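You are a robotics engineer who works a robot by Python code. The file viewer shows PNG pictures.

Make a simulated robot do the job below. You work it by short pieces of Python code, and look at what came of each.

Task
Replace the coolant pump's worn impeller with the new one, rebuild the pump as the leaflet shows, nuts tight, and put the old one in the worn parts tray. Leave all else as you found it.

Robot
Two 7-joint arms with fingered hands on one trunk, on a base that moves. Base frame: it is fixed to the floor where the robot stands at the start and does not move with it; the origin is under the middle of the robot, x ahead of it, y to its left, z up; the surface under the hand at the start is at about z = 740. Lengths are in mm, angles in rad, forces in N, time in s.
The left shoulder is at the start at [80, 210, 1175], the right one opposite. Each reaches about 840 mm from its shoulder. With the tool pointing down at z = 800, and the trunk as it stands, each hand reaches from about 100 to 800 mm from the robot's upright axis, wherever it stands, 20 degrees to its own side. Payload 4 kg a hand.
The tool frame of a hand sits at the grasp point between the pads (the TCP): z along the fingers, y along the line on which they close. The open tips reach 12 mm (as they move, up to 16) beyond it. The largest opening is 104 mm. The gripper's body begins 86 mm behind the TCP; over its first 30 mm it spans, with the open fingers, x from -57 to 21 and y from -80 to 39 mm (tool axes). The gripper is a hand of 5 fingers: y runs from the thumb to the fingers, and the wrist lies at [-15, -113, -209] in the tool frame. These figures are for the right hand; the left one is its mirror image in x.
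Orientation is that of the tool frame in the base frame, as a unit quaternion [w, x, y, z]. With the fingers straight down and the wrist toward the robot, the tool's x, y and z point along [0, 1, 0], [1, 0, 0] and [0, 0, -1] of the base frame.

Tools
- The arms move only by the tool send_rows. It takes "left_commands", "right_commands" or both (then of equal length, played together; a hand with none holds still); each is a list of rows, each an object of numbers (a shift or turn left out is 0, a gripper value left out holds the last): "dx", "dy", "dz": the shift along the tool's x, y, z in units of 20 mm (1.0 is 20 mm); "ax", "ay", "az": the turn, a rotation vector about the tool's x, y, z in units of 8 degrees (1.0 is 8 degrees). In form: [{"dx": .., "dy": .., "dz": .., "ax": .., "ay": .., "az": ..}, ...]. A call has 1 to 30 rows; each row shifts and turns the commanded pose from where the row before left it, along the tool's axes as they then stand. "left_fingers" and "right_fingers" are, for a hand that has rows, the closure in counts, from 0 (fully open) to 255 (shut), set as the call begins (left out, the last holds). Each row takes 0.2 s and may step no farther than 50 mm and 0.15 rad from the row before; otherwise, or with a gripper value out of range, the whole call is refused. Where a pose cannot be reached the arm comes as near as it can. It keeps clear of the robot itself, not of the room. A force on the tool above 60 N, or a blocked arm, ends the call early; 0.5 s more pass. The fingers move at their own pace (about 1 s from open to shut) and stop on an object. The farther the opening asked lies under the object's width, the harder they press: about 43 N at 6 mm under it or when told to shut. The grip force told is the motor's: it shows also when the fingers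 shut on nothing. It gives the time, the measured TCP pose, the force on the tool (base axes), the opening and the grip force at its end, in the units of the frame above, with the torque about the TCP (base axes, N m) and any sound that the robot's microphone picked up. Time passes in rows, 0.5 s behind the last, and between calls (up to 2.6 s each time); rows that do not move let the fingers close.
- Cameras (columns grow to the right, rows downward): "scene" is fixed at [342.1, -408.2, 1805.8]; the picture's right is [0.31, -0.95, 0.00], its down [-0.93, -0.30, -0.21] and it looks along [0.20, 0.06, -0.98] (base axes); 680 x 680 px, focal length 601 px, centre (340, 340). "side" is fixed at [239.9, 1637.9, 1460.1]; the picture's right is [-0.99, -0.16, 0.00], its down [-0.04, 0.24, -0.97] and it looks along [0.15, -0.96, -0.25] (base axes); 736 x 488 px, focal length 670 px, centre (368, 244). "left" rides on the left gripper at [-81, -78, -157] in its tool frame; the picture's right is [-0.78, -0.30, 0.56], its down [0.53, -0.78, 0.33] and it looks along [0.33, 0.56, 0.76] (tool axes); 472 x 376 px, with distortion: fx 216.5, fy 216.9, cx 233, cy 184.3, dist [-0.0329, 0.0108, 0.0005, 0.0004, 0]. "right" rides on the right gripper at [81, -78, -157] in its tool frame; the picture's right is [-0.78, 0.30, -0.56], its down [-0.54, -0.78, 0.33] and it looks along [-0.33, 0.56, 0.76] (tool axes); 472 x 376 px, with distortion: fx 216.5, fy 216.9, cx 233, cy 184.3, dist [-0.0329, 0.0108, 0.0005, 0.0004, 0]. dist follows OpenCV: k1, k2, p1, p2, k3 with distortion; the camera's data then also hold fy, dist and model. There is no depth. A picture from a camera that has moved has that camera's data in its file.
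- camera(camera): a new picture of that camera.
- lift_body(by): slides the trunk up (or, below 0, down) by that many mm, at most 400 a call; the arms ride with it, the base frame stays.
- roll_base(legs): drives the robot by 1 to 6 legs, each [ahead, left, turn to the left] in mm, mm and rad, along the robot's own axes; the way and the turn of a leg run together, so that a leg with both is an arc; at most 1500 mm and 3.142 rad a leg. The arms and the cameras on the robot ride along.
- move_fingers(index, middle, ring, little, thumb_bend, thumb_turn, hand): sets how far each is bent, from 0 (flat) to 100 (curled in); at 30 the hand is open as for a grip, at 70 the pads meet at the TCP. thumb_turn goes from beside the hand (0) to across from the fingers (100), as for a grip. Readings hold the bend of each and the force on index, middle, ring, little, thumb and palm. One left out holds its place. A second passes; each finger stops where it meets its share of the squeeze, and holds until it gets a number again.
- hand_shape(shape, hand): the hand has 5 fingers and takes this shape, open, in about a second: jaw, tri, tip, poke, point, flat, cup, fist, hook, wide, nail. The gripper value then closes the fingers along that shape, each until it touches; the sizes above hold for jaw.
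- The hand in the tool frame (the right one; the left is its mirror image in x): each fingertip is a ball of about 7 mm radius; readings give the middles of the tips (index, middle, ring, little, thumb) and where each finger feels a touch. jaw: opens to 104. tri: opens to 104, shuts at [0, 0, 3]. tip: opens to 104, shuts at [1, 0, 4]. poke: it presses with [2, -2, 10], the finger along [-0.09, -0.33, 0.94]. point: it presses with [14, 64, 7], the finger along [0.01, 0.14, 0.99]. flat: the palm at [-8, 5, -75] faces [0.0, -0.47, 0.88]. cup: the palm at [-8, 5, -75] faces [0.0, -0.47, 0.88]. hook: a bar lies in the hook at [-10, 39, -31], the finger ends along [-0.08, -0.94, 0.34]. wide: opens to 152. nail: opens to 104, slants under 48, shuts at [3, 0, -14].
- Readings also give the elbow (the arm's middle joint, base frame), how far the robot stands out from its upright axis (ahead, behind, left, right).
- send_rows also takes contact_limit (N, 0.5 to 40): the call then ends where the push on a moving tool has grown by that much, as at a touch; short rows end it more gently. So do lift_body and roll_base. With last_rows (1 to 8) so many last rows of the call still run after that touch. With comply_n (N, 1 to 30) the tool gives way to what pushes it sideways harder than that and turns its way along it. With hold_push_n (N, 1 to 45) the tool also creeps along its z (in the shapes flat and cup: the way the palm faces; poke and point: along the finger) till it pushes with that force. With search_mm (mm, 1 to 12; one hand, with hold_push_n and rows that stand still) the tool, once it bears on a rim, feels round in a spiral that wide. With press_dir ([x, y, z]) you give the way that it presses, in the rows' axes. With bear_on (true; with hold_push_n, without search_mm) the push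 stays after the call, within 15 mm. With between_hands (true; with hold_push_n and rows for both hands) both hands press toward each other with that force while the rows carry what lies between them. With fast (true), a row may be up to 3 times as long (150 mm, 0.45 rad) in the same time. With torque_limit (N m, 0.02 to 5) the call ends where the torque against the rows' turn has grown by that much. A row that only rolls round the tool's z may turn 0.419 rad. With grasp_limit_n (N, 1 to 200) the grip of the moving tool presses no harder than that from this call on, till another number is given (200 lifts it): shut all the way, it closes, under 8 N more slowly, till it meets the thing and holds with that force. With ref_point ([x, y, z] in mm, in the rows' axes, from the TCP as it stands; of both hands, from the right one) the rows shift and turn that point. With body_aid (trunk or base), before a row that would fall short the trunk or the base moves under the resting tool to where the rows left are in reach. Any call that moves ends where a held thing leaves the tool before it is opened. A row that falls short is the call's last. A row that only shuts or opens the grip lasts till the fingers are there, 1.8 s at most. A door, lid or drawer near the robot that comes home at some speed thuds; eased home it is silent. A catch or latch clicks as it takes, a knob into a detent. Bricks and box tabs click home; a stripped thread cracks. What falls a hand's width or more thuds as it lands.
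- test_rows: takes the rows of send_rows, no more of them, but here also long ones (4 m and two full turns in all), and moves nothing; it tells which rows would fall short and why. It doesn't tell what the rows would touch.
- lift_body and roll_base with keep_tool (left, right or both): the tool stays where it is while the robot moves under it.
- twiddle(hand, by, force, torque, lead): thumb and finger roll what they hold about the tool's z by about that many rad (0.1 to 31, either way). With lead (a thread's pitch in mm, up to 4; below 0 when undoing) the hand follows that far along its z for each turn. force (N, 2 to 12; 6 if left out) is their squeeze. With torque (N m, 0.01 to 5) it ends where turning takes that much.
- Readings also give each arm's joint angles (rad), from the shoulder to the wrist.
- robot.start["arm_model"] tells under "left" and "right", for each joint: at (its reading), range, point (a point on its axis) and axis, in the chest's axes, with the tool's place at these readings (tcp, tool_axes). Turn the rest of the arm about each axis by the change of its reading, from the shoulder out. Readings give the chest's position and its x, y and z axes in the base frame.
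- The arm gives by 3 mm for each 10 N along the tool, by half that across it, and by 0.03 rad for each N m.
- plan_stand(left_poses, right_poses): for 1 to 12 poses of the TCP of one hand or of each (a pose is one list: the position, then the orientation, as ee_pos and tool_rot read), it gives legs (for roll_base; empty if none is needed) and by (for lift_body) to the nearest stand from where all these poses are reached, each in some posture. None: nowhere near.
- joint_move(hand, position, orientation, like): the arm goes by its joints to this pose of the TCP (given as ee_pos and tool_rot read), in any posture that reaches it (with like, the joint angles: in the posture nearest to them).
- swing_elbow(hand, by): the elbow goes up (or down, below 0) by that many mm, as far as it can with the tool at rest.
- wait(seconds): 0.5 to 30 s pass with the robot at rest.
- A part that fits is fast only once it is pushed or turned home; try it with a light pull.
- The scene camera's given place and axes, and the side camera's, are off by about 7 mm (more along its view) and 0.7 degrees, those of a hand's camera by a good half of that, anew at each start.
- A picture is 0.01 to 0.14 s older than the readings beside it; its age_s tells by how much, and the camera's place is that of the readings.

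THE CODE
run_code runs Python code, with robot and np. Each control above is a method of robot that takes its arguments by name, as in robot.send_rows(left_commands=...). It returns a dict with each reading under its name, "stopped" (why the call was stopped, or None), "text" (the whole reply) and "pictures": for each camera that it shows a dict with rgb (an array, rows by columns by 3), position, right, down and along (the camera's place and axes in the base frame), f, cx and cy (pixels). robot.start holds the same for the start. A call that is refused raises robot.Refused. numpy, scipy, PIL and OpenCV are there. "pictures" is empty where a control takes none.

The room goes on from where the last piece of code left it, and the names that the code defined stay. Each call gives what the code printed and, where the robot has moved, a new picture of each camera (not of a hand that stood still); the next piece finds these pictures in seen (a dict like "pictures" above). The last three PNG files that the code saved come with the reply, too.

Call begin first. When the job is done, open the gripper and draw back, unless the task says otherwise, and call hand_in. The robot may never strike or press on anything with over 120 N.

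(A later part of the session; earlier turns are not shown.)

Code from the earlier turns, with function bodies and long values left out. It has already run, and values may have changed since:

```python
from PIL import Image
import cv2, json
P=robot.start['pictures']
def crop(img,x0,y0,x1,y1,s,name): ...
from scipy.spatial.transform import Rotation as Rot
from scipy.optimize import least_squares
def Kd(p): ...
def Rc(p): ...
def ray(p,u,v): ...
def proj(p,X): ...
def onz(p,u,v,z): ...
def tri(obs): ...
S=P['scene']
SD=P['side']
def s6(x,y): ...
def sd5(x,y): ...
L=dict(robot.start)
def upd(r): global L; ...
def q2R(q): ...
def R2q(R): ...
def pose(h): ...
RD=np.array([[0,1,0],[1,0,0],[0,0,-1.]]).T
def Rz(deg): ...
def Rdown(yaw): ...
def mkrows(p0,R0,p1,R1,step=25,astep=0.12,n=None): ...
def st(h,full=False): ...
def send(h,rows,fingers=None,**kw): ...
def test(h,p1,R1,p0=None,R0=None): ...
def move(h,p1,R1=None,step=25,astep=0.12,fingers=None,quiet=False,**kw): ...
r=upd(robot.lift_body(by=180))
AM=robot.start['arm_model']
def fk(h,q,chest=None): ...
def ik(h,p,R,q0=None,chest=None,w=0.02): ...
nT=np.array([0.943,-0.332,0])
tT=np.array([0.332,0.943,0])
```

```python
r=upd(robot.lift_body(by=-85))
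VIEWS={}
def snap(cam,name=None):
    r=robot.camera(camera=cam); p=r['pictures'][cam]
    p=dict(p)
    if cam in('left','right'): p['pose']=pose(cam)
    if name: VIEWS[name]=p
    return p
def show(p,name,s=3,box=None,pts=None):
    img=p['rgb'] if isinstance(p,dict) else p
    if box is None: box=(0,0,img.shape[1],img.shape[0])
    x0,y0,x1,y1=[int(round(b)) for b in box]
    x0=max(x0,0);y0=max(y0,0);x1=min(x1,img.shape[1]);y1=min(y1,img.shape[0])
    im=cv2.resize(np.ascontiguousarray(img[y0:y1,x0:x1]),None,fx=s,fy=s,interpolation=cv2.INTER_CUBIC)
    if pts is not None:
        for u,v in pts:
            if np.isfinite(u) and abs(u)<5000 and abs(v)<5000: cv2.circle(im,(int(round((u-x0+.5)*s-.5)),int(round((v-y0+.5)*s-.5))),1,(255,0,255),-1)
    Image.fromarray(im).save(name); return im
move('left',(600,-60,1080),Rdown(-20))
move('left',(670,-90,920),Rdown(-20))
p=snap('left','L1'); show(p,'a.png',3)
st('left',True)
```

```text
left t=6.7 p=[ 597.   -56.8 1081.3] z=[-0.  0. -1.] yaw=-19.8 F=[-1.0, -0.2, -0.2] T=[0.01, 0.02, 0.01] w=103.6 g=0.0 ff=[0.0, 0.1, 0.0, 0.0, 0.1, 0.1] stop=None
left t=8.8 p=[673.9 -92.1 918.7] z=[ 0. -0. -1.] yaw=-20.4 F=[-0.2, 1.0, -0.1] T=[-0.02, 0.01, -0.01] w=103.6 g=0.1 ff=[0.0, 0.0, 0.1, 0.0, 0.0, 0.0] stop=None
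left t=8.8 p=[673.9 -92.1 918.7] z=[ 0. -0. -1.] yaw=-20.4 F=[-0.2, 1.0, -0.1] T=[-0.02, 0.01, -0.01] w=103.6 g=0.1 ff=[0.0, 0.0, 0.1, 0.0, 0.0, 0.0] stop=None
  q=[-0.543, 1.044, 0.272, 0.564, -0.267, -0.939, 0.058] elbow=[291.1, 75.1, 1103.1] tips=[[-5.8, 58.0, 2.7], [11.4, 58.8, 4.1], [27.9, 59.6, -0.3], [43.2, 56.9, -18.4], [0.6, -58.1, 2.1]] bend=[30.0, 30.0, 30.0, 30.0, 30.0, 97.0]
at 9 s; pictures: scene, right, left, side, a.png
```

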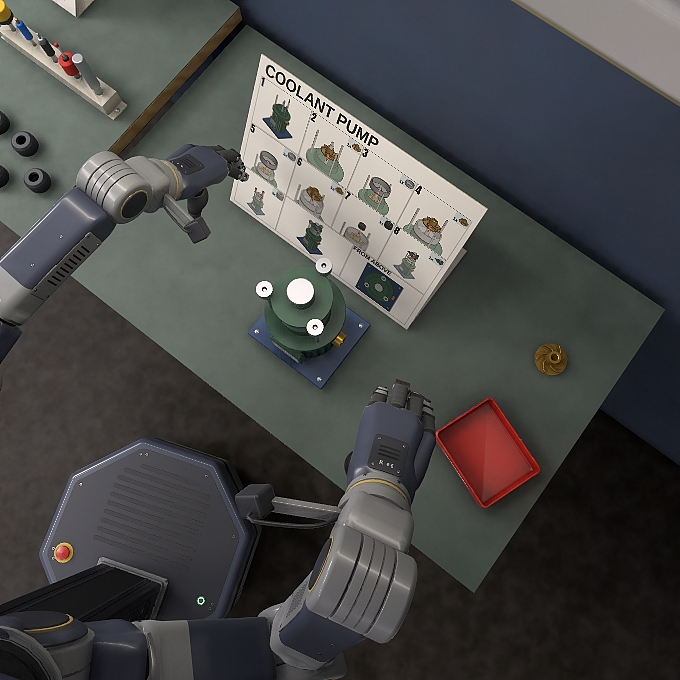

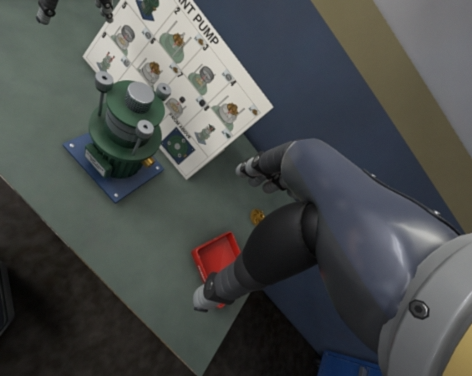

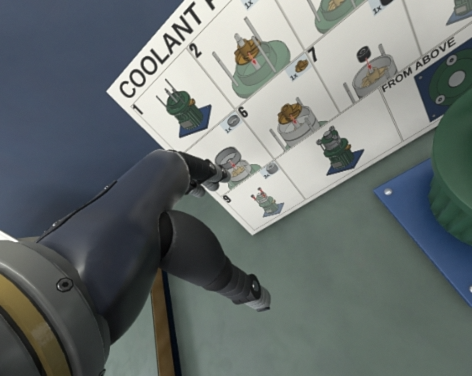

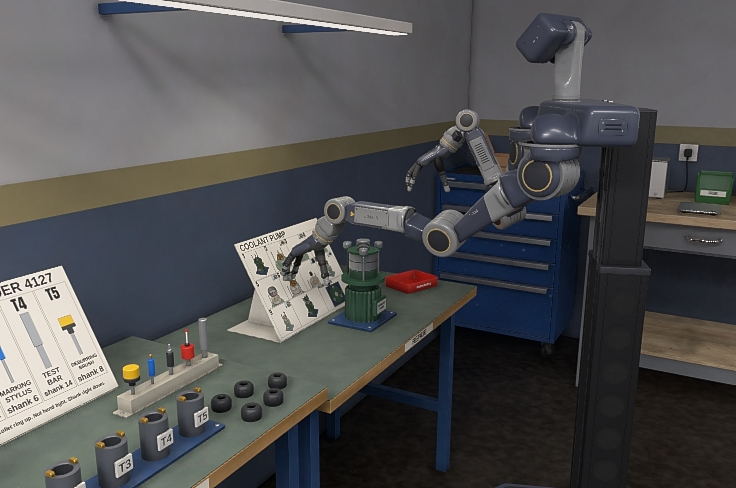

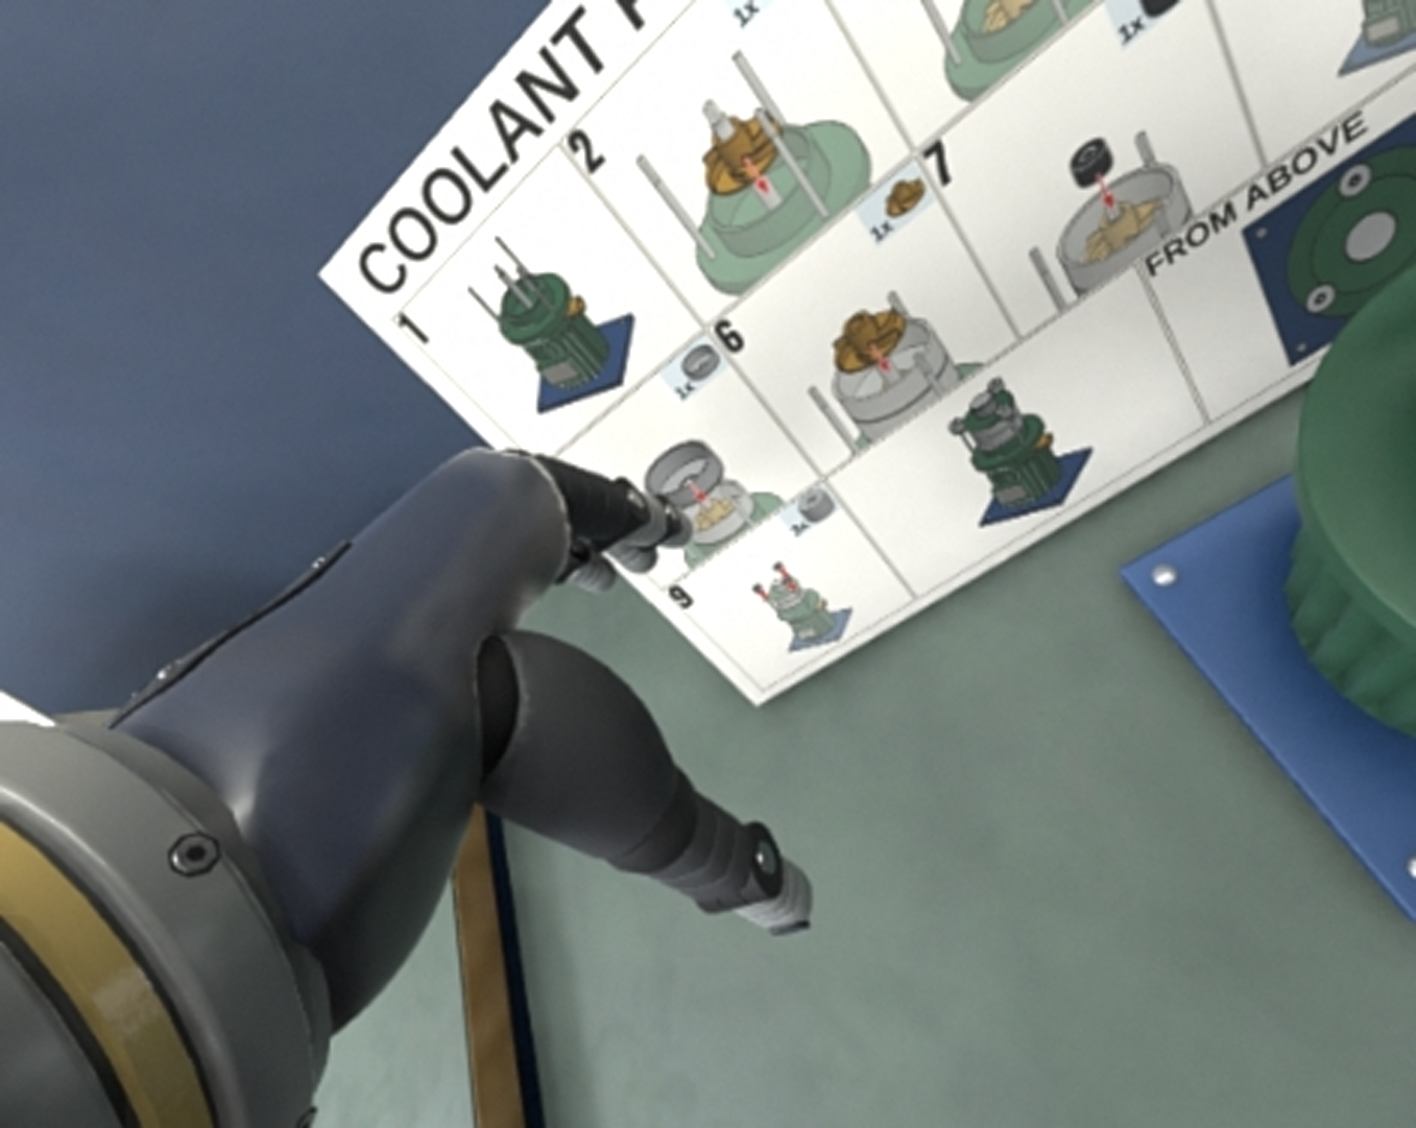

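```python
r=robot.camera(camera='left'); print([k for k in r.keys()]); print(r.get('left_ee_pos'))
def refresh(s=0.5): return upd(robot.wait(seconds=s))
refresh(); st('left')
move('left',(670,-90,1010),Rdown(-20)); refresh(); st('left')
move('left',(705,-130,1010),Rdown(-35)); refresh(); st('left',True)
p=snap('left','L2')
LB0=np.array([755.4,-53.7,740]);LB1=np.array([617.4,-449.4,740]);LT0=np.array([896,-103.2,996.7])
def rect(p,name,u0=0,u1=1,v0=0,v1=1,s=3):
    ex=LB1-LB0; ey=LB0-LT0
    W=int(420*s*(u1-u0));H=int(297*s*(v1-v0))
    uu,vv=np.meshgrid(np.linspace(u0,u1,W),np.linspace(v0,v1,H))
    X=LT0+uu.reshape(-1,1)*ex+vv.reshape(-1,1)*ey
    uv=proj(p,X).reshape(H,W,2).astype(np.float32)
    im=cv2.remap(p['rgb'],uv[...,0],uv[...,1],cv2.INTER_CUBIC); Image.fromarray(im).save(name)
rect(VIEWS['L1'],'a.png',0,1,0,1,3.4); rect(VIEWS['L2'],'b.png',0,1,0,1,3.4)
```

```text
['stopped', 'text', 'taken', 'pictures']
None
left t=9.3 p=[672.5 -92.9 918.5] z=[ 0.01 -0.   -1.  ] yaw=-20.4 F=[-0.3, 0.2, -0.1] T=[-0.03, 0.01, 0.01] w=103.6 g=0.1 ff=[0.0, 0.0, 0.0, 0.0, 0.1, 0.0] stop=None
left t=10.5 p=[ 669.4  -86.7 1013. ] z=[ 0.  0. -1.] yaw=-19.8 F=[1.3, 0.3, 0.7] T=[0.0, 0.02, -0.03] w=103.6 g=0.2 ff=[0.0, 0.1, 0.1, 0.1, 0.0, 0.1] stop=None
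left t=11.0 p=[ 669.9  -86.6 1012.7] z=[ 0.  0. -1.] yaw=-19.8 F=[0.9, 0.3, 0.7] T=[0.03, 0.0, -0.01] w=103.6 g=0.1 ff=[0.0, 0.0, 0.0, 0.1, 0.0, 0.0] stop=None
left t=12.0 p=[ 704.2 -129.8 1010.1] z=[-0.  0. -1.] yaw=-34.5 F=[0.4, 0.0, 0.7] T=[0.02, 0.01, 0.01] w=103.6 g=0.0 ff=[0.0, 0.0, 0.1, 0.0, 0.0, 0.0] stop=None
left t=12.5 p=[ 704.6 -130.1 1009.9] z=[ 0.  0. -1.] yaw=-34.5 F=[0.3, 0.0, 0.2] T=[-0.02, -0.01, 0.0] w=103.6 g=0.0 ff=[0.0, 0.1, 0.0, 0.1, 0.0, 0.0] stop=None
  q=[-0.468, 1.452, 0.309, 0.077, -0.187, -0.887, -0.202] elbow=[343.5, 71.1, 1216.2] tips=[[-5.8, 58.0, 2.7], [11.4, 58.8, 4.1], [27.9, 59.6, -0.3], [43.2, 56.9, -18.4], [0.6, -58.1, 2.1]] bend=[30.0, 30.0, 30.0, 30.0, 30.0, 97.0]
at 12 s; pictures: scene, left, side, a.png, b.png
```

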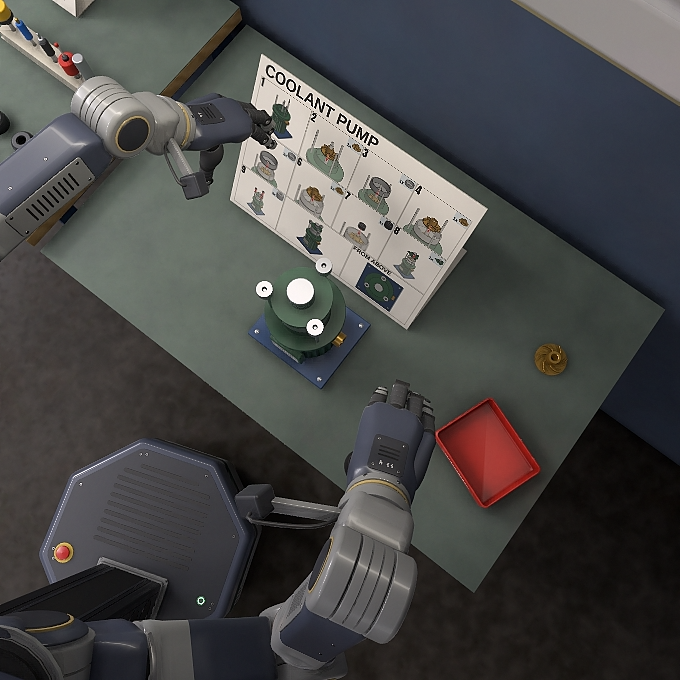

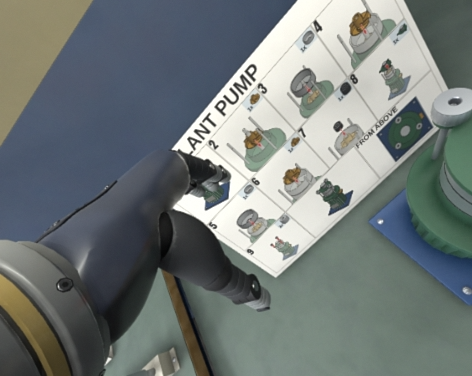

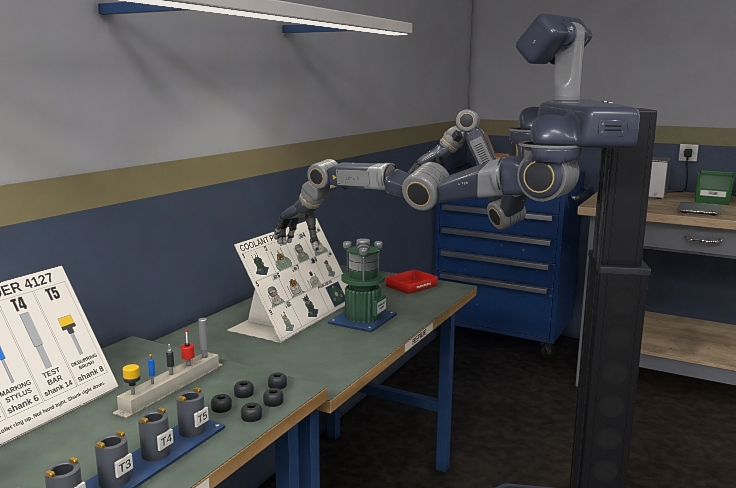

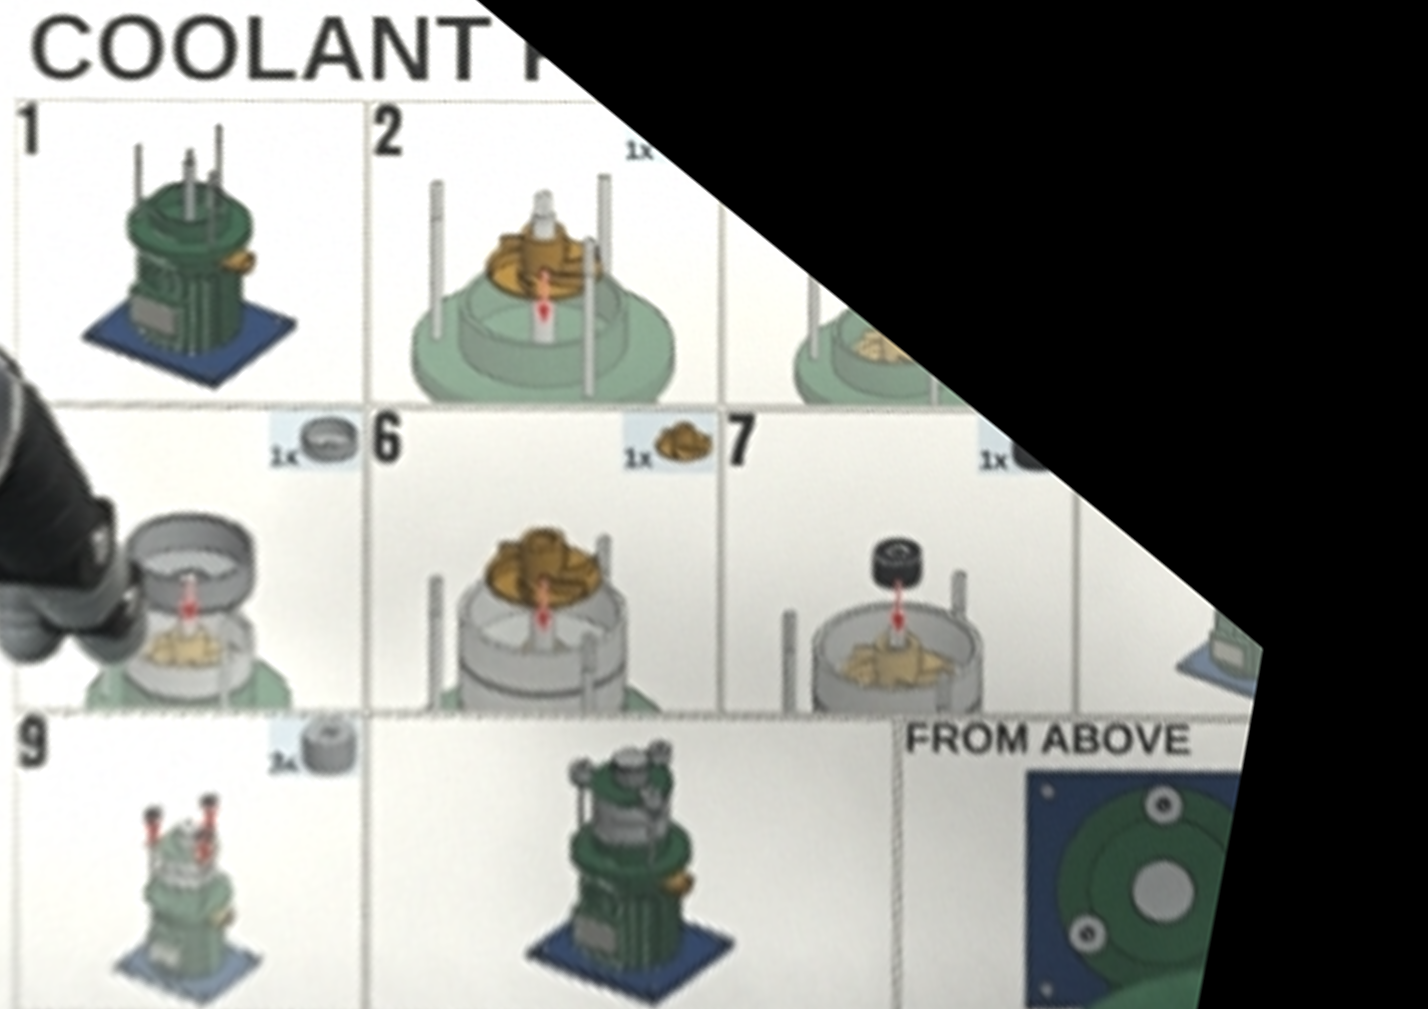

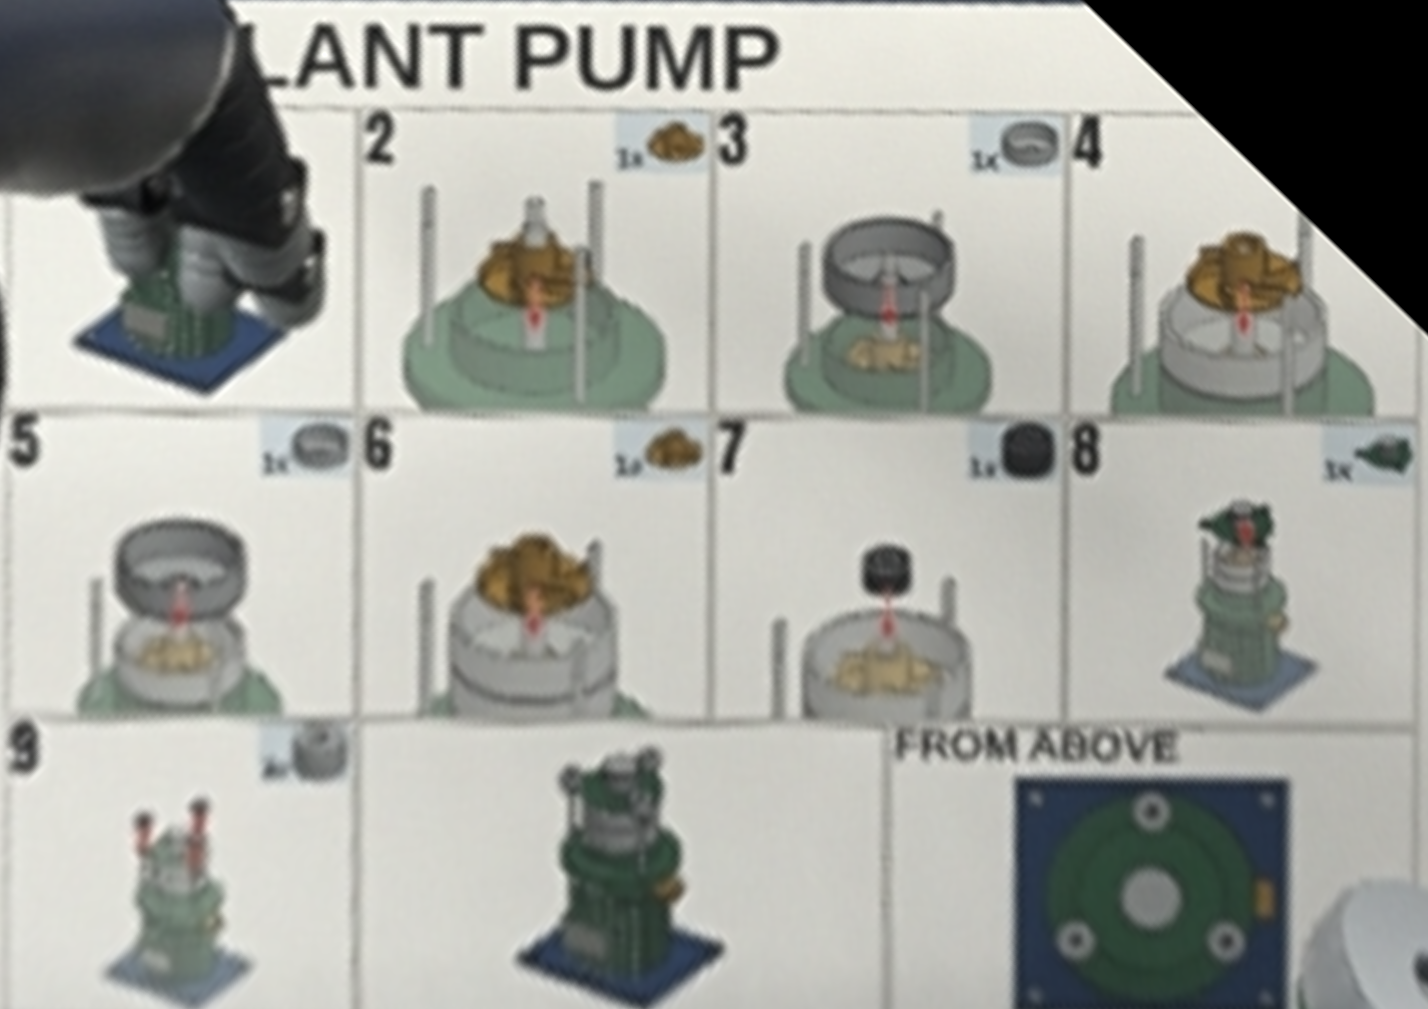

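```python
move('left',(560,0,1120),Rdown(-20))
def chk(h,n,t,z,yaw,dn,dt,cz):
    # robot faces the table, displaced by dn,dt ; evaluate in present chest frame
    p=np.array([n-dn,t-dt,z]); 
    q,e,m=ik(h,p,Rdown(yaw),q0=([0.8,0.55,-0.8,1.4,0.2,-1.2,0.2] if h=='right' else [-0.8,0.55,0.8,1.4,-0.2,-1.2,-0.2]),chest=(0,0,cz))
    return q,round(e,1),round(m,2)
for dn,dt in[(60,-30),(90,-30)]:
  for cz in(1230,1290):
    print('---',dn,dt,cz)
    for a in [(619,-73,975,0),(619,-73,975,40),(619,-73,975,-40),(619,-73,1070,0),(619,-73,890,0),(838,-453,760,-15),(635,-452,770,0),(560,-260,750,0),(720,-330,750,0),(500,-300,750,0),(520,120,750,30)]:
        print(a,*chk('right',*a,dn,dt,cz))
```

```text
left t=14.7 p=[ 557.5   -2.  1118.9] z=[ 0.   -0.01 -1.  ] yaw=-20.4 F=[-0.2, 0.4, -0.4] T=[0.03, 0.01, -0.03] w=103.6 g=0.0 ff=[0.0, 0.1, 0.0, 0.0, 0.0, 0.1] stop=None
--- 60 -30 1230
(619, -73, 975, 0) [ 0.38  1.23 -1.38  1.55  0.65 -1.44  1.1 ] 0.0 0.56
(619, -73, 975, 40) [ 0.47  1.06 -1.14  1.49  0.93 -1.26  0.11] 0.0 0.75
(619, -73, 975, -40) [ 0.12  1.56 -1.72  1.32  0.99 -1.64  1.92] 0.0 0.36
(619, -73, 1070, 0) [ 0.38  1.55 -1.37  1.55  0.95 -1.5   1.13] 0.0 0.51
(619, -73, 890, 0) [ 0.25  0.73 -1.    1.47  0.16 -1.4   0.78] 0.0 0.61
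(838, -453, 760, -15) [ 0.34  1.12 -0.83  0.03  0.83 -0.35 -0.04] 61.6 0.0
(635, -452, 770, 0) [ 0.87  0.64 -0.65  0.97  0.63 -0.91 -0.44] 0.0 0.93
(560, -260, 750, 0) [ 0.8   0.14 -0.77  1.5   0.12 -0.95 -0.04] 0.0 1.05
(720, -330, 750, 0) [ 0.48  0.78 -0.71  0.68  0.53 -0.71 -0.06] 0.0 0.65
(500, -300, 750, 0) [ 0.82 -0.07 -0.49  1.66  0.21 -0.99 -0.41] 0.0 0.91
(520, 120, 750, 30) [-0.24  0.58 -0.97  1.09  0.08 -0.93  0.7 ] 0.0 1.06
--- 60 -30 1290
(619, -73, 975, 0) [ 0.31  0.87 -1.15  1.5   0.3  -1.43  0.89] 0.0 0.57
(619, -73, 975, 40) [ 0.44  0.87 -1.07  1.44  0.78 -1.2  -0.01] 0.0 0.81
(619, -73, 975, -40) [-0.86  0.76  0.55  1.27 -0.93 -1.54  0.9 ] 0.0 0.46
(619, -73, 1070, 0) [ 0.38  1.37 -1.41  1.56  0.78 -1.45  1.14] 0.0 0.55
(619, -73, 890, 0) [ 0.19  0.58 -0.91  1.36  0.03 -1.24  0.74] 0.0 0.77
(838, -453, 760, -15) [ 0.34  1.03 -1.03  0.03  0.98 -0.23  0.01] 86.8 0.0
(635, -452, 770, 0) [ 0.8   0.64 -0.64  0.74  0.72 -0.72 -0.56] 0.0 0.71
(560, -260, 750, 0) [ 0.79  0.14 -0.79  1.3   0.13 -0.75 -0.04] 0.0 1.07
(720, -330, 750, 0) [ 0.35  0.82 -0.61  0.35  0.65 -0.48 -0.24] 0.0 0.31
(500, -300, 750, 0) [ 0.82 -0.07 -0.48  1.46  0.25 -0.8  -0.47] 0.0 1.04
(520, 120, 750, 30) [-0.33  0.57 -0.94  0.87  0.03 -0.74  0.76] 0.0 0.84
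--- 90 -30 1230
(619, -73, 975, 0) [ 0.42  1.28 -1.47  1.67  0.68 -1.46  1.21] 0.0 0.55
(619, -73, 975, 40) [ 0.54  1.06 -1.21  1.62  0.92 -1.27  0.19] 0.0 0.74
(619, -73, 975, -40) [ 0.14  1.6  -1.77  1.45  1.04 -1.66  2.02] 0.0 0.35
(619, -73, 1070, 0) [ 0.41  1.58 -1.4   1.67  0.99 -1.52  1.23] 0.0 0.49
(619, -73, 890, 0) [ 0.28  0.64 -1.01  1.59  0.1  -1.46  0.78] 0.0 0.55
(838, -453, 760, -15) [ 0.35  1.11 -0.68  0.03  0.73 -0.39 -0.1 ] 39.5 0.0
(635, -452, 770, 0) [ 0.93  0.54 -0.62  1.1   0.59 -0.97 -0.48] 0.0 0.93
(560, -260, 750, 0) [ 0.8   0.01 -0.67  1.59  0.1  -0.96 -0.15] 0.0 0.97
(720, -330, 750, 0) [ 0.59  0.68 -0.77  0.87  0.47 -0.77 -0.03] 0.0 0.84
(500, -300, 750, 0) [ 0.79 -0.18 -0.38  1.74  0.23 -0.99 -0.5 ] 0.0 0.83
(520, 120, 750, 30) [-0.22  0.52 -1.    1.19  0.01 -0.98  0.74] 0.0 1.03
--- 90 -30 1290
(619, -73, 975, 0) [ 0.39  0.88 -1.27  1.62  0.32 -1.48  0.98] 0.0 0.53
(619, -73, 975, 40) [ 0.52  0.83 -1.15  1.57  0.75 -1.23  0.06] 0.0 0.78
(619, -73, 975, -40) [-1.    0.72  0.68  1.39 -0.98 -1.55  0.87] 0.0 0.46
(619, -73, 1070, 0) [ 0.42  1.42 -1.47  1.68  0.82 -1.47  1.24] 0.0 0.54
(619, -73, 890, 0) [ 0.23  0.49 -0.92  1.48 -0.03 -1.28  0.73] 0.0 0.72
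(838, -453, 760, -15) [ 0.35  1.02 -0.84  0.03  0.86 -0.26 -0.07] 64.5 0.0
(635, -452, 770, 0) [ 0.9   0.54 -0.63  0.89  0.66 -0.78 -0.58] 0.0 0.86
(560, -260, 750, 0) [ 0.8   0.01 -0.67  1.39  0.12 -0.76 -0.18] 0.0 1.07
(720, -330, 750, 0) [ 0.49  0.69 -0.74  0.61  0.55 -0.56 -0.12] 0.0 0.58
(500, -300, 750, 0) [ 0.79 -0.17 -0.37  1.53  0.28 -0.8  -0.58] 0.0 0.98
(520, 120, 750, 30) [-0.3   0.5  -0.98  0.98 -0.04 -0.79  0.82] 0.0 0.94
at 15 s; pictures: scene, left, side
```

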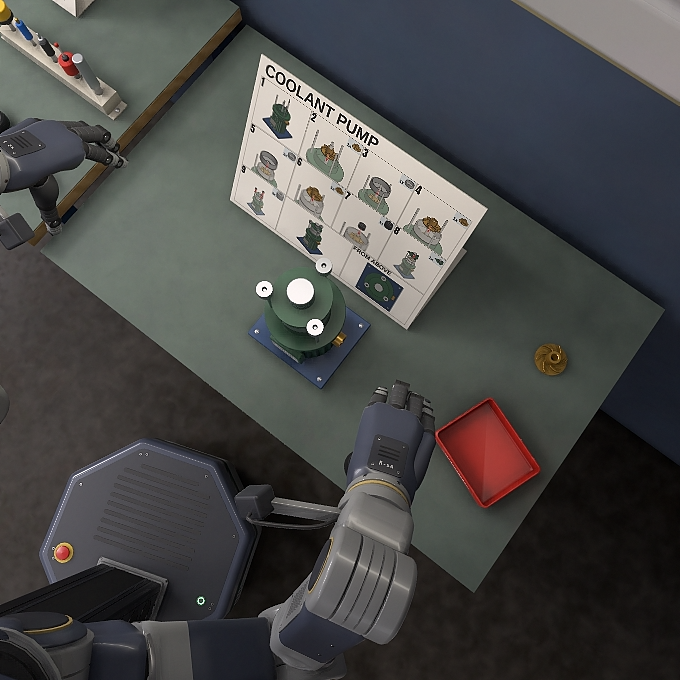

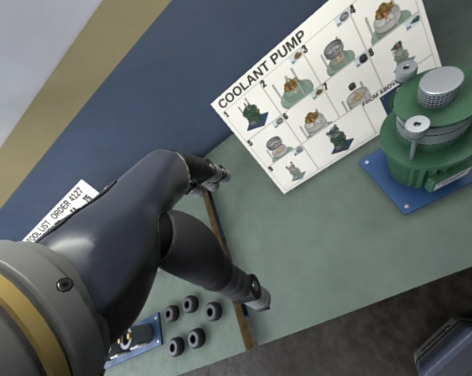

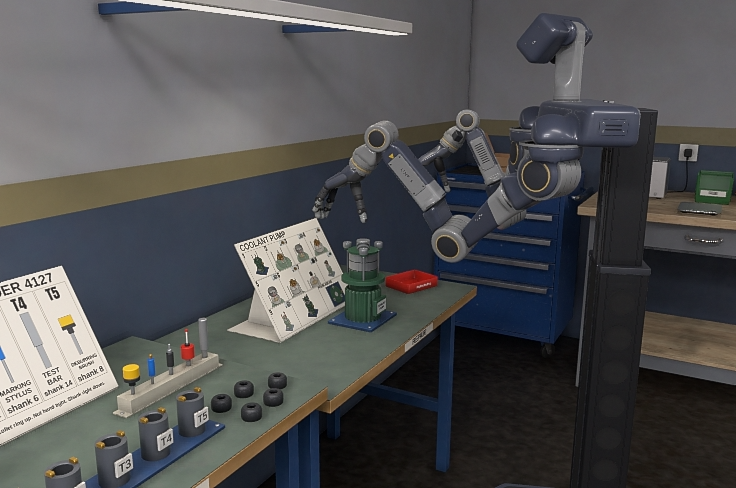

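```python
move('left',(450,260,1110),Rdown(-10))
d=90*nT-55*tT
r=upd(robot.roll_base(legs=[[0,0,-0.339],[90,-55,0]])); print(r['text'])
```

```text
left t=17.5 p=[ 448.4  261.9 1111.9] z=[-0.    0.01 -1.  ] yaw=-9.7 F=[-0.1, -0.6, -0.6] T=[-0.01, 0.03, 0.01] w=103.6 g=0.0 ff=[0.1, 0.0, 0.0, 0.1, 0.1, 0.0] stop=None
time_s: 20.3
left_ee_pos: [577.7, 14.6, 1111.3]
left_tool_rot: [-0.004, 0.862, 0.508, 0.002]
left_wrist_force: [-0.2, 0.2, 1.4]
left_torque: [-0.04, 0.0, 0.01]
left_width: 103.6
left_grip_force: 0.1
left_shape: jaw
left_bend: [30.0, 30.0, 30.0, 30.0, 30.0, 97.0]
left_finger forces: [0.0, 0.1, 0.0, 0.0, 0.0, 0.1]
left_fingertips: [[-5.8, 58.0, 2.7], [11.4, 58.8, 4.1], [27.9, 59.6, -0.3], [43.2, 56.9, -18.4], [0.6, -58.1, 2.1]]
left_joint angles: [-0.55, 1.18, 1.061, 2.054, -0.689, -2.019, -1.143]
left_elbow: [371.3, -134.4, 1147.3]
right_ee_pos: [275.3, -615.7, 1125.9]
right_tool_rot: [-0.002, 0.816, 0.578, 0.0]
right_wrist_force: [-0.5, -0.3, -0.2]
right_torque: [0.03, 0.0, 0.0]
right_width: 103.7
right_grip_force: 0.1
right_shape: jaw
right_bend: [30.0, 30.0, 30.0, 30.0, 30.0, 97.0]
right_finger forces: [0.0, 0.0, 0.1, 0.0, 0.0, 0.1]
right_fingertips: [[6.9, 58.2, 3.3], [-11.2, 59.4, 4.2], [-27.9, 59.2, 0.6], [-43.1, 57.1, -18.9], [-0.6, -58.7, 2.6]]
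right_joint angles: [1.311, 0.885, -0.452, 1.948, 0.981, -2.016, -0.147]
right_elbow: [46.0, -529.4, 1063.9]
trunk travel left (down, up): [-645.0, 195.0]
robot x, y, heading: [68.8, -83.6, -0.336]
stands out: [528.0, 270.0, 344.0, 500.0]
chest position: [69.4, -84.4, 1269.7]
chest axes: [[0.9436, -0.331, -0.0026], [0.331, 0.9436, 0.0015], [0.002, -0.0023, 1.0]]
at 20 s; pictures: scene, right, left, side
```

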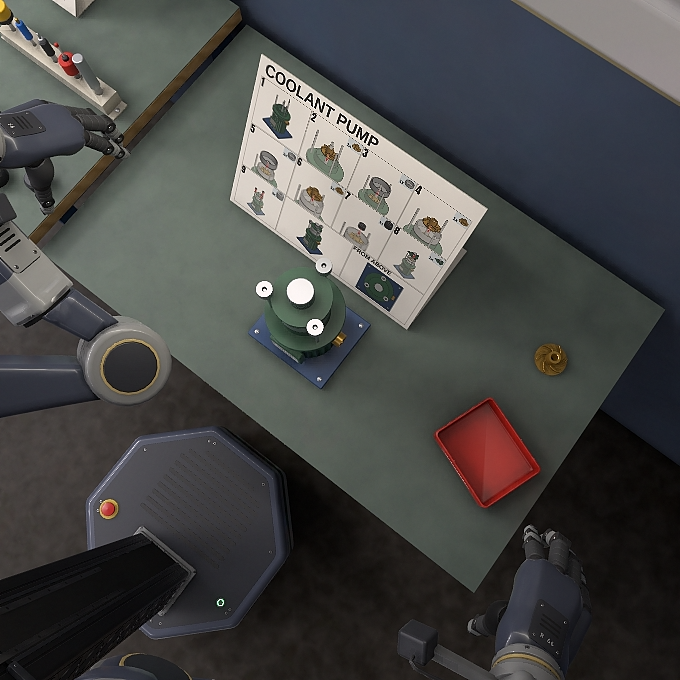

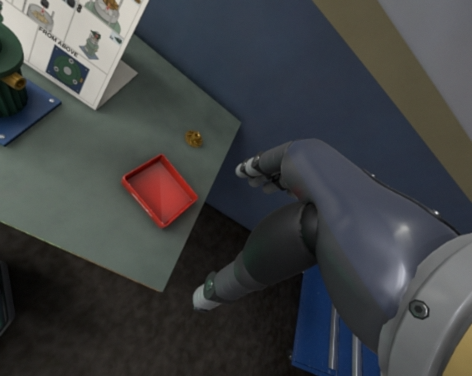

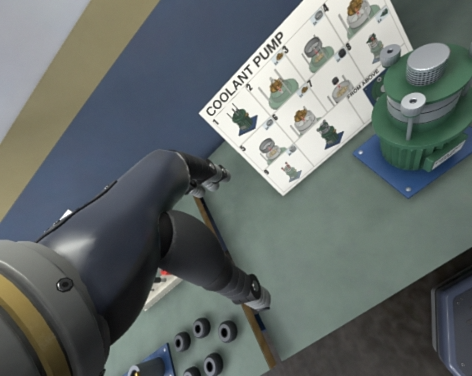

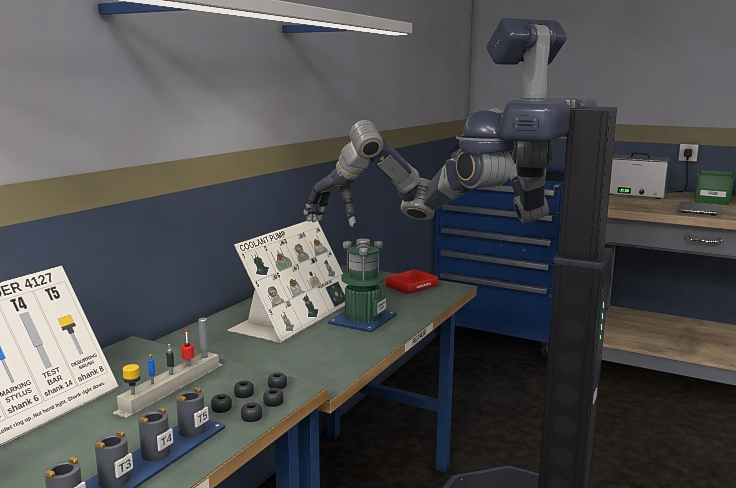

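```python
PC=np.array([560.,-275.,0])
CAMT={'left':(np.array([-81,-78,-157.]),np.array([[-0.78,-0.30,0.56],[0.53,-0.78,0.33],[0.33,0.56,0.76]]).T),
      'right':(np.array([81,-78,-157.]),np.array([[-0.78,0.30,-0.56],[-0.54,-0.78,0.33],[-0.33,0.56,0.76]]).T)}
def leafdist(X):
    X=np.atleast_2d(X); n=X@nT; t=X@tT
    d=((731+(X[:,2]-740)*0.58)-n)*0.865
    dt=np.maximum(0,np.maximum(t-205,-225-t)); dz=np.maximum(0,X[:,2]-1000)
    return np.sqrt(np.maximum(d,0)**2+dt**2+dz**2)
fistL=np.array([[x,y,z] for x in(-28,58) for y in(-52,41) for z in(-129,-12)],float)
rng=np.random.default_rng(0)
res=[]
tgt=PC+[0,0,945]
qs=[-0.1,0.6,0.8,1.4,-0.2,-1.0,0]
for az in(80,95,110):
  for dist in(210,):
    cpos=PC+dist*(np.cos(np.radians(az))*nT+np.sin(np.radians(az))*tT)+[0,0,1000]
    dv=(tgt-cpos)/np.linalg.norm(tgt-cpos)
    for (u,v) in[(350,130),(300,90),(370,190)]:
      dc=np.array([(u-233)/216.5,(v-184)/216.9,1]);dc/=np.linalg.norm(dc)
      dtool=CAMT['left'][1]@dc; dtool/=np.linalg.norm(dtool)
      R0=Rot.align_vectors([dv],[dtool])[0].as_matrix()
      for roll in range(0,360,15):
        R=Rot.from_rotvec(dv*np.radians(roll)).as_matrix()@R0
        p=cpos-R@CAMT['left'][0]
        H=p+fistL@R.T
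        ld=leafdist(H).min(); pd=np.linalg.norm((H-PC)[:,:2],axis=1).min()
        if ld<45 or pd<130 or H[:,2].min()<790: continue
        wr=p+R@np.array([15,-113,-209])
        if np.linalg.norm(wr-np.array([215,87,1270]))>600: continue
        q,e,m=ik('left',p,R,q0=qs)
        if e<1: res.append((m,az,u,v,roll,ld,pd,p,R,q))
res.sort(key=lambda x:-x[0])
for x in res[:14]: print(np.round(x[:7],2),x[7],'z',x[8][:,2],'q',x[9],'elb',fk('left',x[9])[2][3])
```

```text
at 20 s; pictures: none, as the robot has not moved
```

```python
print(fk('left',L['left_joint angles'])[2][1], fk('left',L['left_joint angles'])[0], L['left_ee_pos'])
print(np.array(L['chest axes']))
```

```text
[ 212.6    90.01 1269.72] [ 575.48   17.09 1111.91] [577.7, 14.6, 1111.3]
[[ 0.94 -0.33 -0.  ]
 [ 0.33  0.94  0.  ]
 [ 0.   -0.    1.  ]]
at 20 s; pictures: none, as the robot has not moved
```

```python
res=[];cnt=[0,0,0,0]
for az in(85,100,115):
  for dist in(220,):
    cpos=PC+dist*(np.cos(np.radians(az))*nT+np.sin(np.radians(az))*tT)+[0,0,1020]
    dv=(tgt-cpos)/np.linalg.norm(tgt-cpos)
    for (u,v) in[(370,110),(310,70),(390,190),(390,260)]:
      dc=np.array([(u-233)/216.5,(v-184)/216.9,1]);dc/=np.linalg.norm(dc)
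      dtool=CAMT['left'][1]@dc; dtool/=np.linalg.norm(dtool)
      R0=Rot.align_vectors([dv],[dtool])[0].as_matrix()
      for roll in range(0,360,15):
        R=Rot.from_rotvec(dv*np.radians(roll)).as_matrix()@R0
        p=cpos-R@CAMT['left'][0]
        H=p+fistL@R.T
        ld=leafdist(H).min(); pd=np.linalg.norm((H-PC)[:,:2],axis=1).min()
        cnt[0]+=1
        if ld<35 or pd<120 or H[:,2].min()<790: continue
        cnt[1]+=1
        wr=p+R@np.array([15,-113,-209])
        if np.linalg.norm(wr-np.array([213,90,1270]))>620: continue
        cnt[2]+=1
        q,e,m=ik('left',p,R,q0=qs)
        if e<1: res.append((m,az,u,v,roll,ld,pd,p,R,q))
res.sort(key=lambda x:-x[0]); print(cnt)
for x in res[:14]: print(np.round(x[:7],2),x[7],'z',x[8][:,2],'q',x[9],'elb',fk('left',x[9])[2][3])
```

```text
[288, 18, 18, 0]
[  0.89 115.   390.   190.   300.    85.97 121.47] [ 648.75 -172.84  912.68] z [-0.01 -0.8  -0.59] q [-0.38  0.34  0.82  1.23  1.17 -1.12 -0.88] elb [269.22  21.68 982.44]
[  0.82 115.   390.   190.   315.    91.63 124.12] [ 661.89 -180.47  938.71] z [ 0.07 -0.79 -0.6 ] q [-0.31  0.41  0.78  1.19  1.22 -1.19 -1.14] elb [288.2   14.95 988.55]
[  0.78 115.   370.   110.   315.    94.22 123.54] [ 669.39 -166.41  930.55] z [ 0.17 -0.57 -0.81] q [-0.15  0.43  0.53  1.27  1.01 -1.23 -1.27] elb [304.43  29.58 989.86]
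[  0.78 115.   370.   110.   300.    85.82 125.45] [ 652.79 -158.51  902.74] z [ 0.02 -0.58 -0.81] q [-0.17  0.4   0.56  1.26  0.96 -1.23 -1.04] elb [295.26  32.19 986.47]
[  0.77 115.   370.   110.   285.    88.36 122.4 ] [ 629.32 -152.93  879.73] z [-0.13 -0.6  -0.79] q [-0.18  0.35  0.57  1.27  0.91 -1.24 -0.8 ] elb [282.41  37.36 982.04]
[  0.65 100.   390.   190.   285.    52.87 122.52] [ 677.08 -203.38  922.17] z [-0.18 -0.78 -0.6 ] q [-0.08  0.65  0.62  0.8   1.1  -1.35 -1.13] elb [ 361.17   12.28 1020.14]
[  0.63 100.   370.   110.   285.    59.61 124.07] [ 692.5  -196.98  926.99] z [-0.   -0.59 -0.81] q [ 0.01  0.7   0.38  0.84  1.03 -1.38 -1.44] elb [ 380.9    25.81 1028.98]
[  0.63 100.   370.   110.   270.    50.09 125.32] [ 677.58 -185.07  899.67] z [-0.15 -0.56 -0.81] q [ 0.01  0.68  0.41  0.83  0.95 -1.38 -1.22] elb [ 374.4    27.1  1024.23]
[  0.62 100.   370.   110.   255.    52.65 121.76] [ 655.56 -173.71  877.35] z [-0.3  -0.55 -0.78] q [ 0.02  0.63  0.4   0.85  0.9  -1.39 -0.97] elb [ 363.61   32.71 1016.11]
[  0.61 100.   390.   190.   300.    65.21 124.51] [ 685.   -214.05  949.23] z [-0.1  -0.79 -0.6 ] q [-0.04  0.7   0.55  0.75  1.19 -1.4  -1.36] elb [ 376.16   14.84 1028.89]
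[  0.5  115.   370.   110.   165.   281.11 122.38] [ 425.84 -198.23  953.68] z [-0.3  -0.94  0.15] q [-0.65 -0.09  0.68  1.77  1.14 -1.5   1.54] elb [178.31 119.34 972.44]
[  0.5 100.  370.  110.  120.  275.3 125.5] [ 447.73 -177.92  989.02] z [-0.39 -0.89  0.24] q [ 1.17  0.49 -1.38  1.58  1.65 -1.51  1.78] elb [ 292.11  205.6  1003.81]
[  0.49  85.   390.   190.   135.   204.61 120.24] [ 499.08 -151.05  928.18] z [-0.58 -0.81 -0.07] q [ 0.91  0.75 -1.33  1.33  1.58 -1.51  1.55] elb [ 371.32  215.93 1047.59]
[  0.49 100.   370.   110.   135.   247.18 122.98] [ 449.49 -167.3   957.47] z [-0.52 -0.84  0.17] q [ 1.17  0.46 -1.36  1.52  1.54 -1.52  1.47] elb [284.49 197.87 998.44]
at 20 s; pictures: none, as the robot has not moved
```

```python
pL=np.array([560,90,1040.]);RL=Rdown(-45)
q,e,m=ik('left',pL,RL,q0=[-0.1,0.8,0.6,1.5,-0.2,-1.4,-0.5]);print(q,e,m,fk('left',q)[2][3])
r=upd(robot.joint_move(hand='left',position=pL.tolist(),orientation=R2q(RL),like=q.tolist())); st('left',True)
r=upd(robot.hand_shape(shape='tip',hand='right')); st('right',True)
move('right',(480,-400,1080),Rdown(0)); refresh()
move('right',(560,-275,1050),Rdown(0)); refresh(); st('right',True)
p=snap('right','R1'); show(p,'a.png',3)
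```

```text
[ 1.45  0.79 -1.02  1.99  1.12 -1.64 -0.3 ] 0.002593948265426682 0.3720050657662528 [ 287.88  283.14 1051.97]
left t=26.1 p=[ 560.7   90.5 1040.1] z=[ 0.  0. -1.] yaw=-45.2 F=[0.3, -1.2, 0.1] T=[0.02, -0.02, 0.02] w=103.6 g=0.1 ff=[0.0, 0.0, 0.1, 0.1, 0.0, 0.0] stop=None
  q=[1.517, 0.878, -1.122, 1.991, 1.19, -1.55, -0.267] elbow=[282.6, 304.4, 1070.7] tips=[[-5.8, 58.0, 2.7], [11.4, 58.8, 4.1], [27.9, 59.6, -0.3], [43.2, 56.9, -18.4], [0.6, -58.1, 2.1]] bend=[30.0, 30.0, 30.0, 30.0, 30.0, 97.0]
right t=27.0 p=[ 275.2 -614.1 1126. ] z=[-0.  0. -1.] yaw=-19.4 F=[-0.1, -0.2, 0.7] T=[0.01, 0.02, -0.03] w=103.2 g=0.1 ff=[0.0, 0.0, 0.0, 0.0, 0.0, 0.0] stop=None
  q=[1.309, 0.887, -0.452, 1.944, 0.979, -2.014, -0.147] elbow=[46.0, -529.4, 1063.9] tips=[[1.1, 58.7, 3.2], [-8.7, -3.4, -45.6], [-24.4, -7.5, -52.0], [-37.8, -8.9, -57.0], [-0.6, -58.7, 2.6]] bend=[31.0, 92.0, 93.0, 93.0, 30.0, 97.0]
right t=30.5 p=[ 479.3 -400.1 1080.2] z=[ 0.  0. -1.] yaw=-0.3 F=[0.1, -1.0, 0.5] T=[0.01, -0.01, 0.03] w=104.0 g=0.1 ff=[0.0, 0.0, 0.0, 0.0, 0.1, 0.1] stop=None
right t=33.0 p=[ 559.1 -274.  1049. ] z=[-0. -0. -1.] yaw=0.2 F=[0.3, -0.4, -0.4] T=[0.06, 0.02, 0.0] w=104.0 g=0.0 ff=[0.0, 0.0, 0.1, 0.0, 0.1, 0.0] stop=None
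right t=33.5 p=[ 559.1 -273.9 1049. ] z=[-0. -0. -1.] yaw=0.2 F=[-0.1, -0.2, -0.1] T=[-0.02, 0.02, 0.0] w=104.0 g=0.1 ff=[0.1, 0.0, 0.1, 0.1, 0.1, 0.1] stop=None
  q=[0.356, 1.094, -1.131, 1.677, 0.661, -1.517, 0.677] elbow=[261.7, -489.4, 1122.7] tips=[[1.5, 57.1, 1.6], [-9.5, -3.6, -46.7], [-25.5, -6.2, -54.4], [-36.2, -9.1, -62.0], [-0.1, -59.8, 1.5]] bend=[30.0, 93.0, 95.0, 96.0, 30.0, 97.0]
at 33 s; pictures: scene, right, left, side, a.png
```

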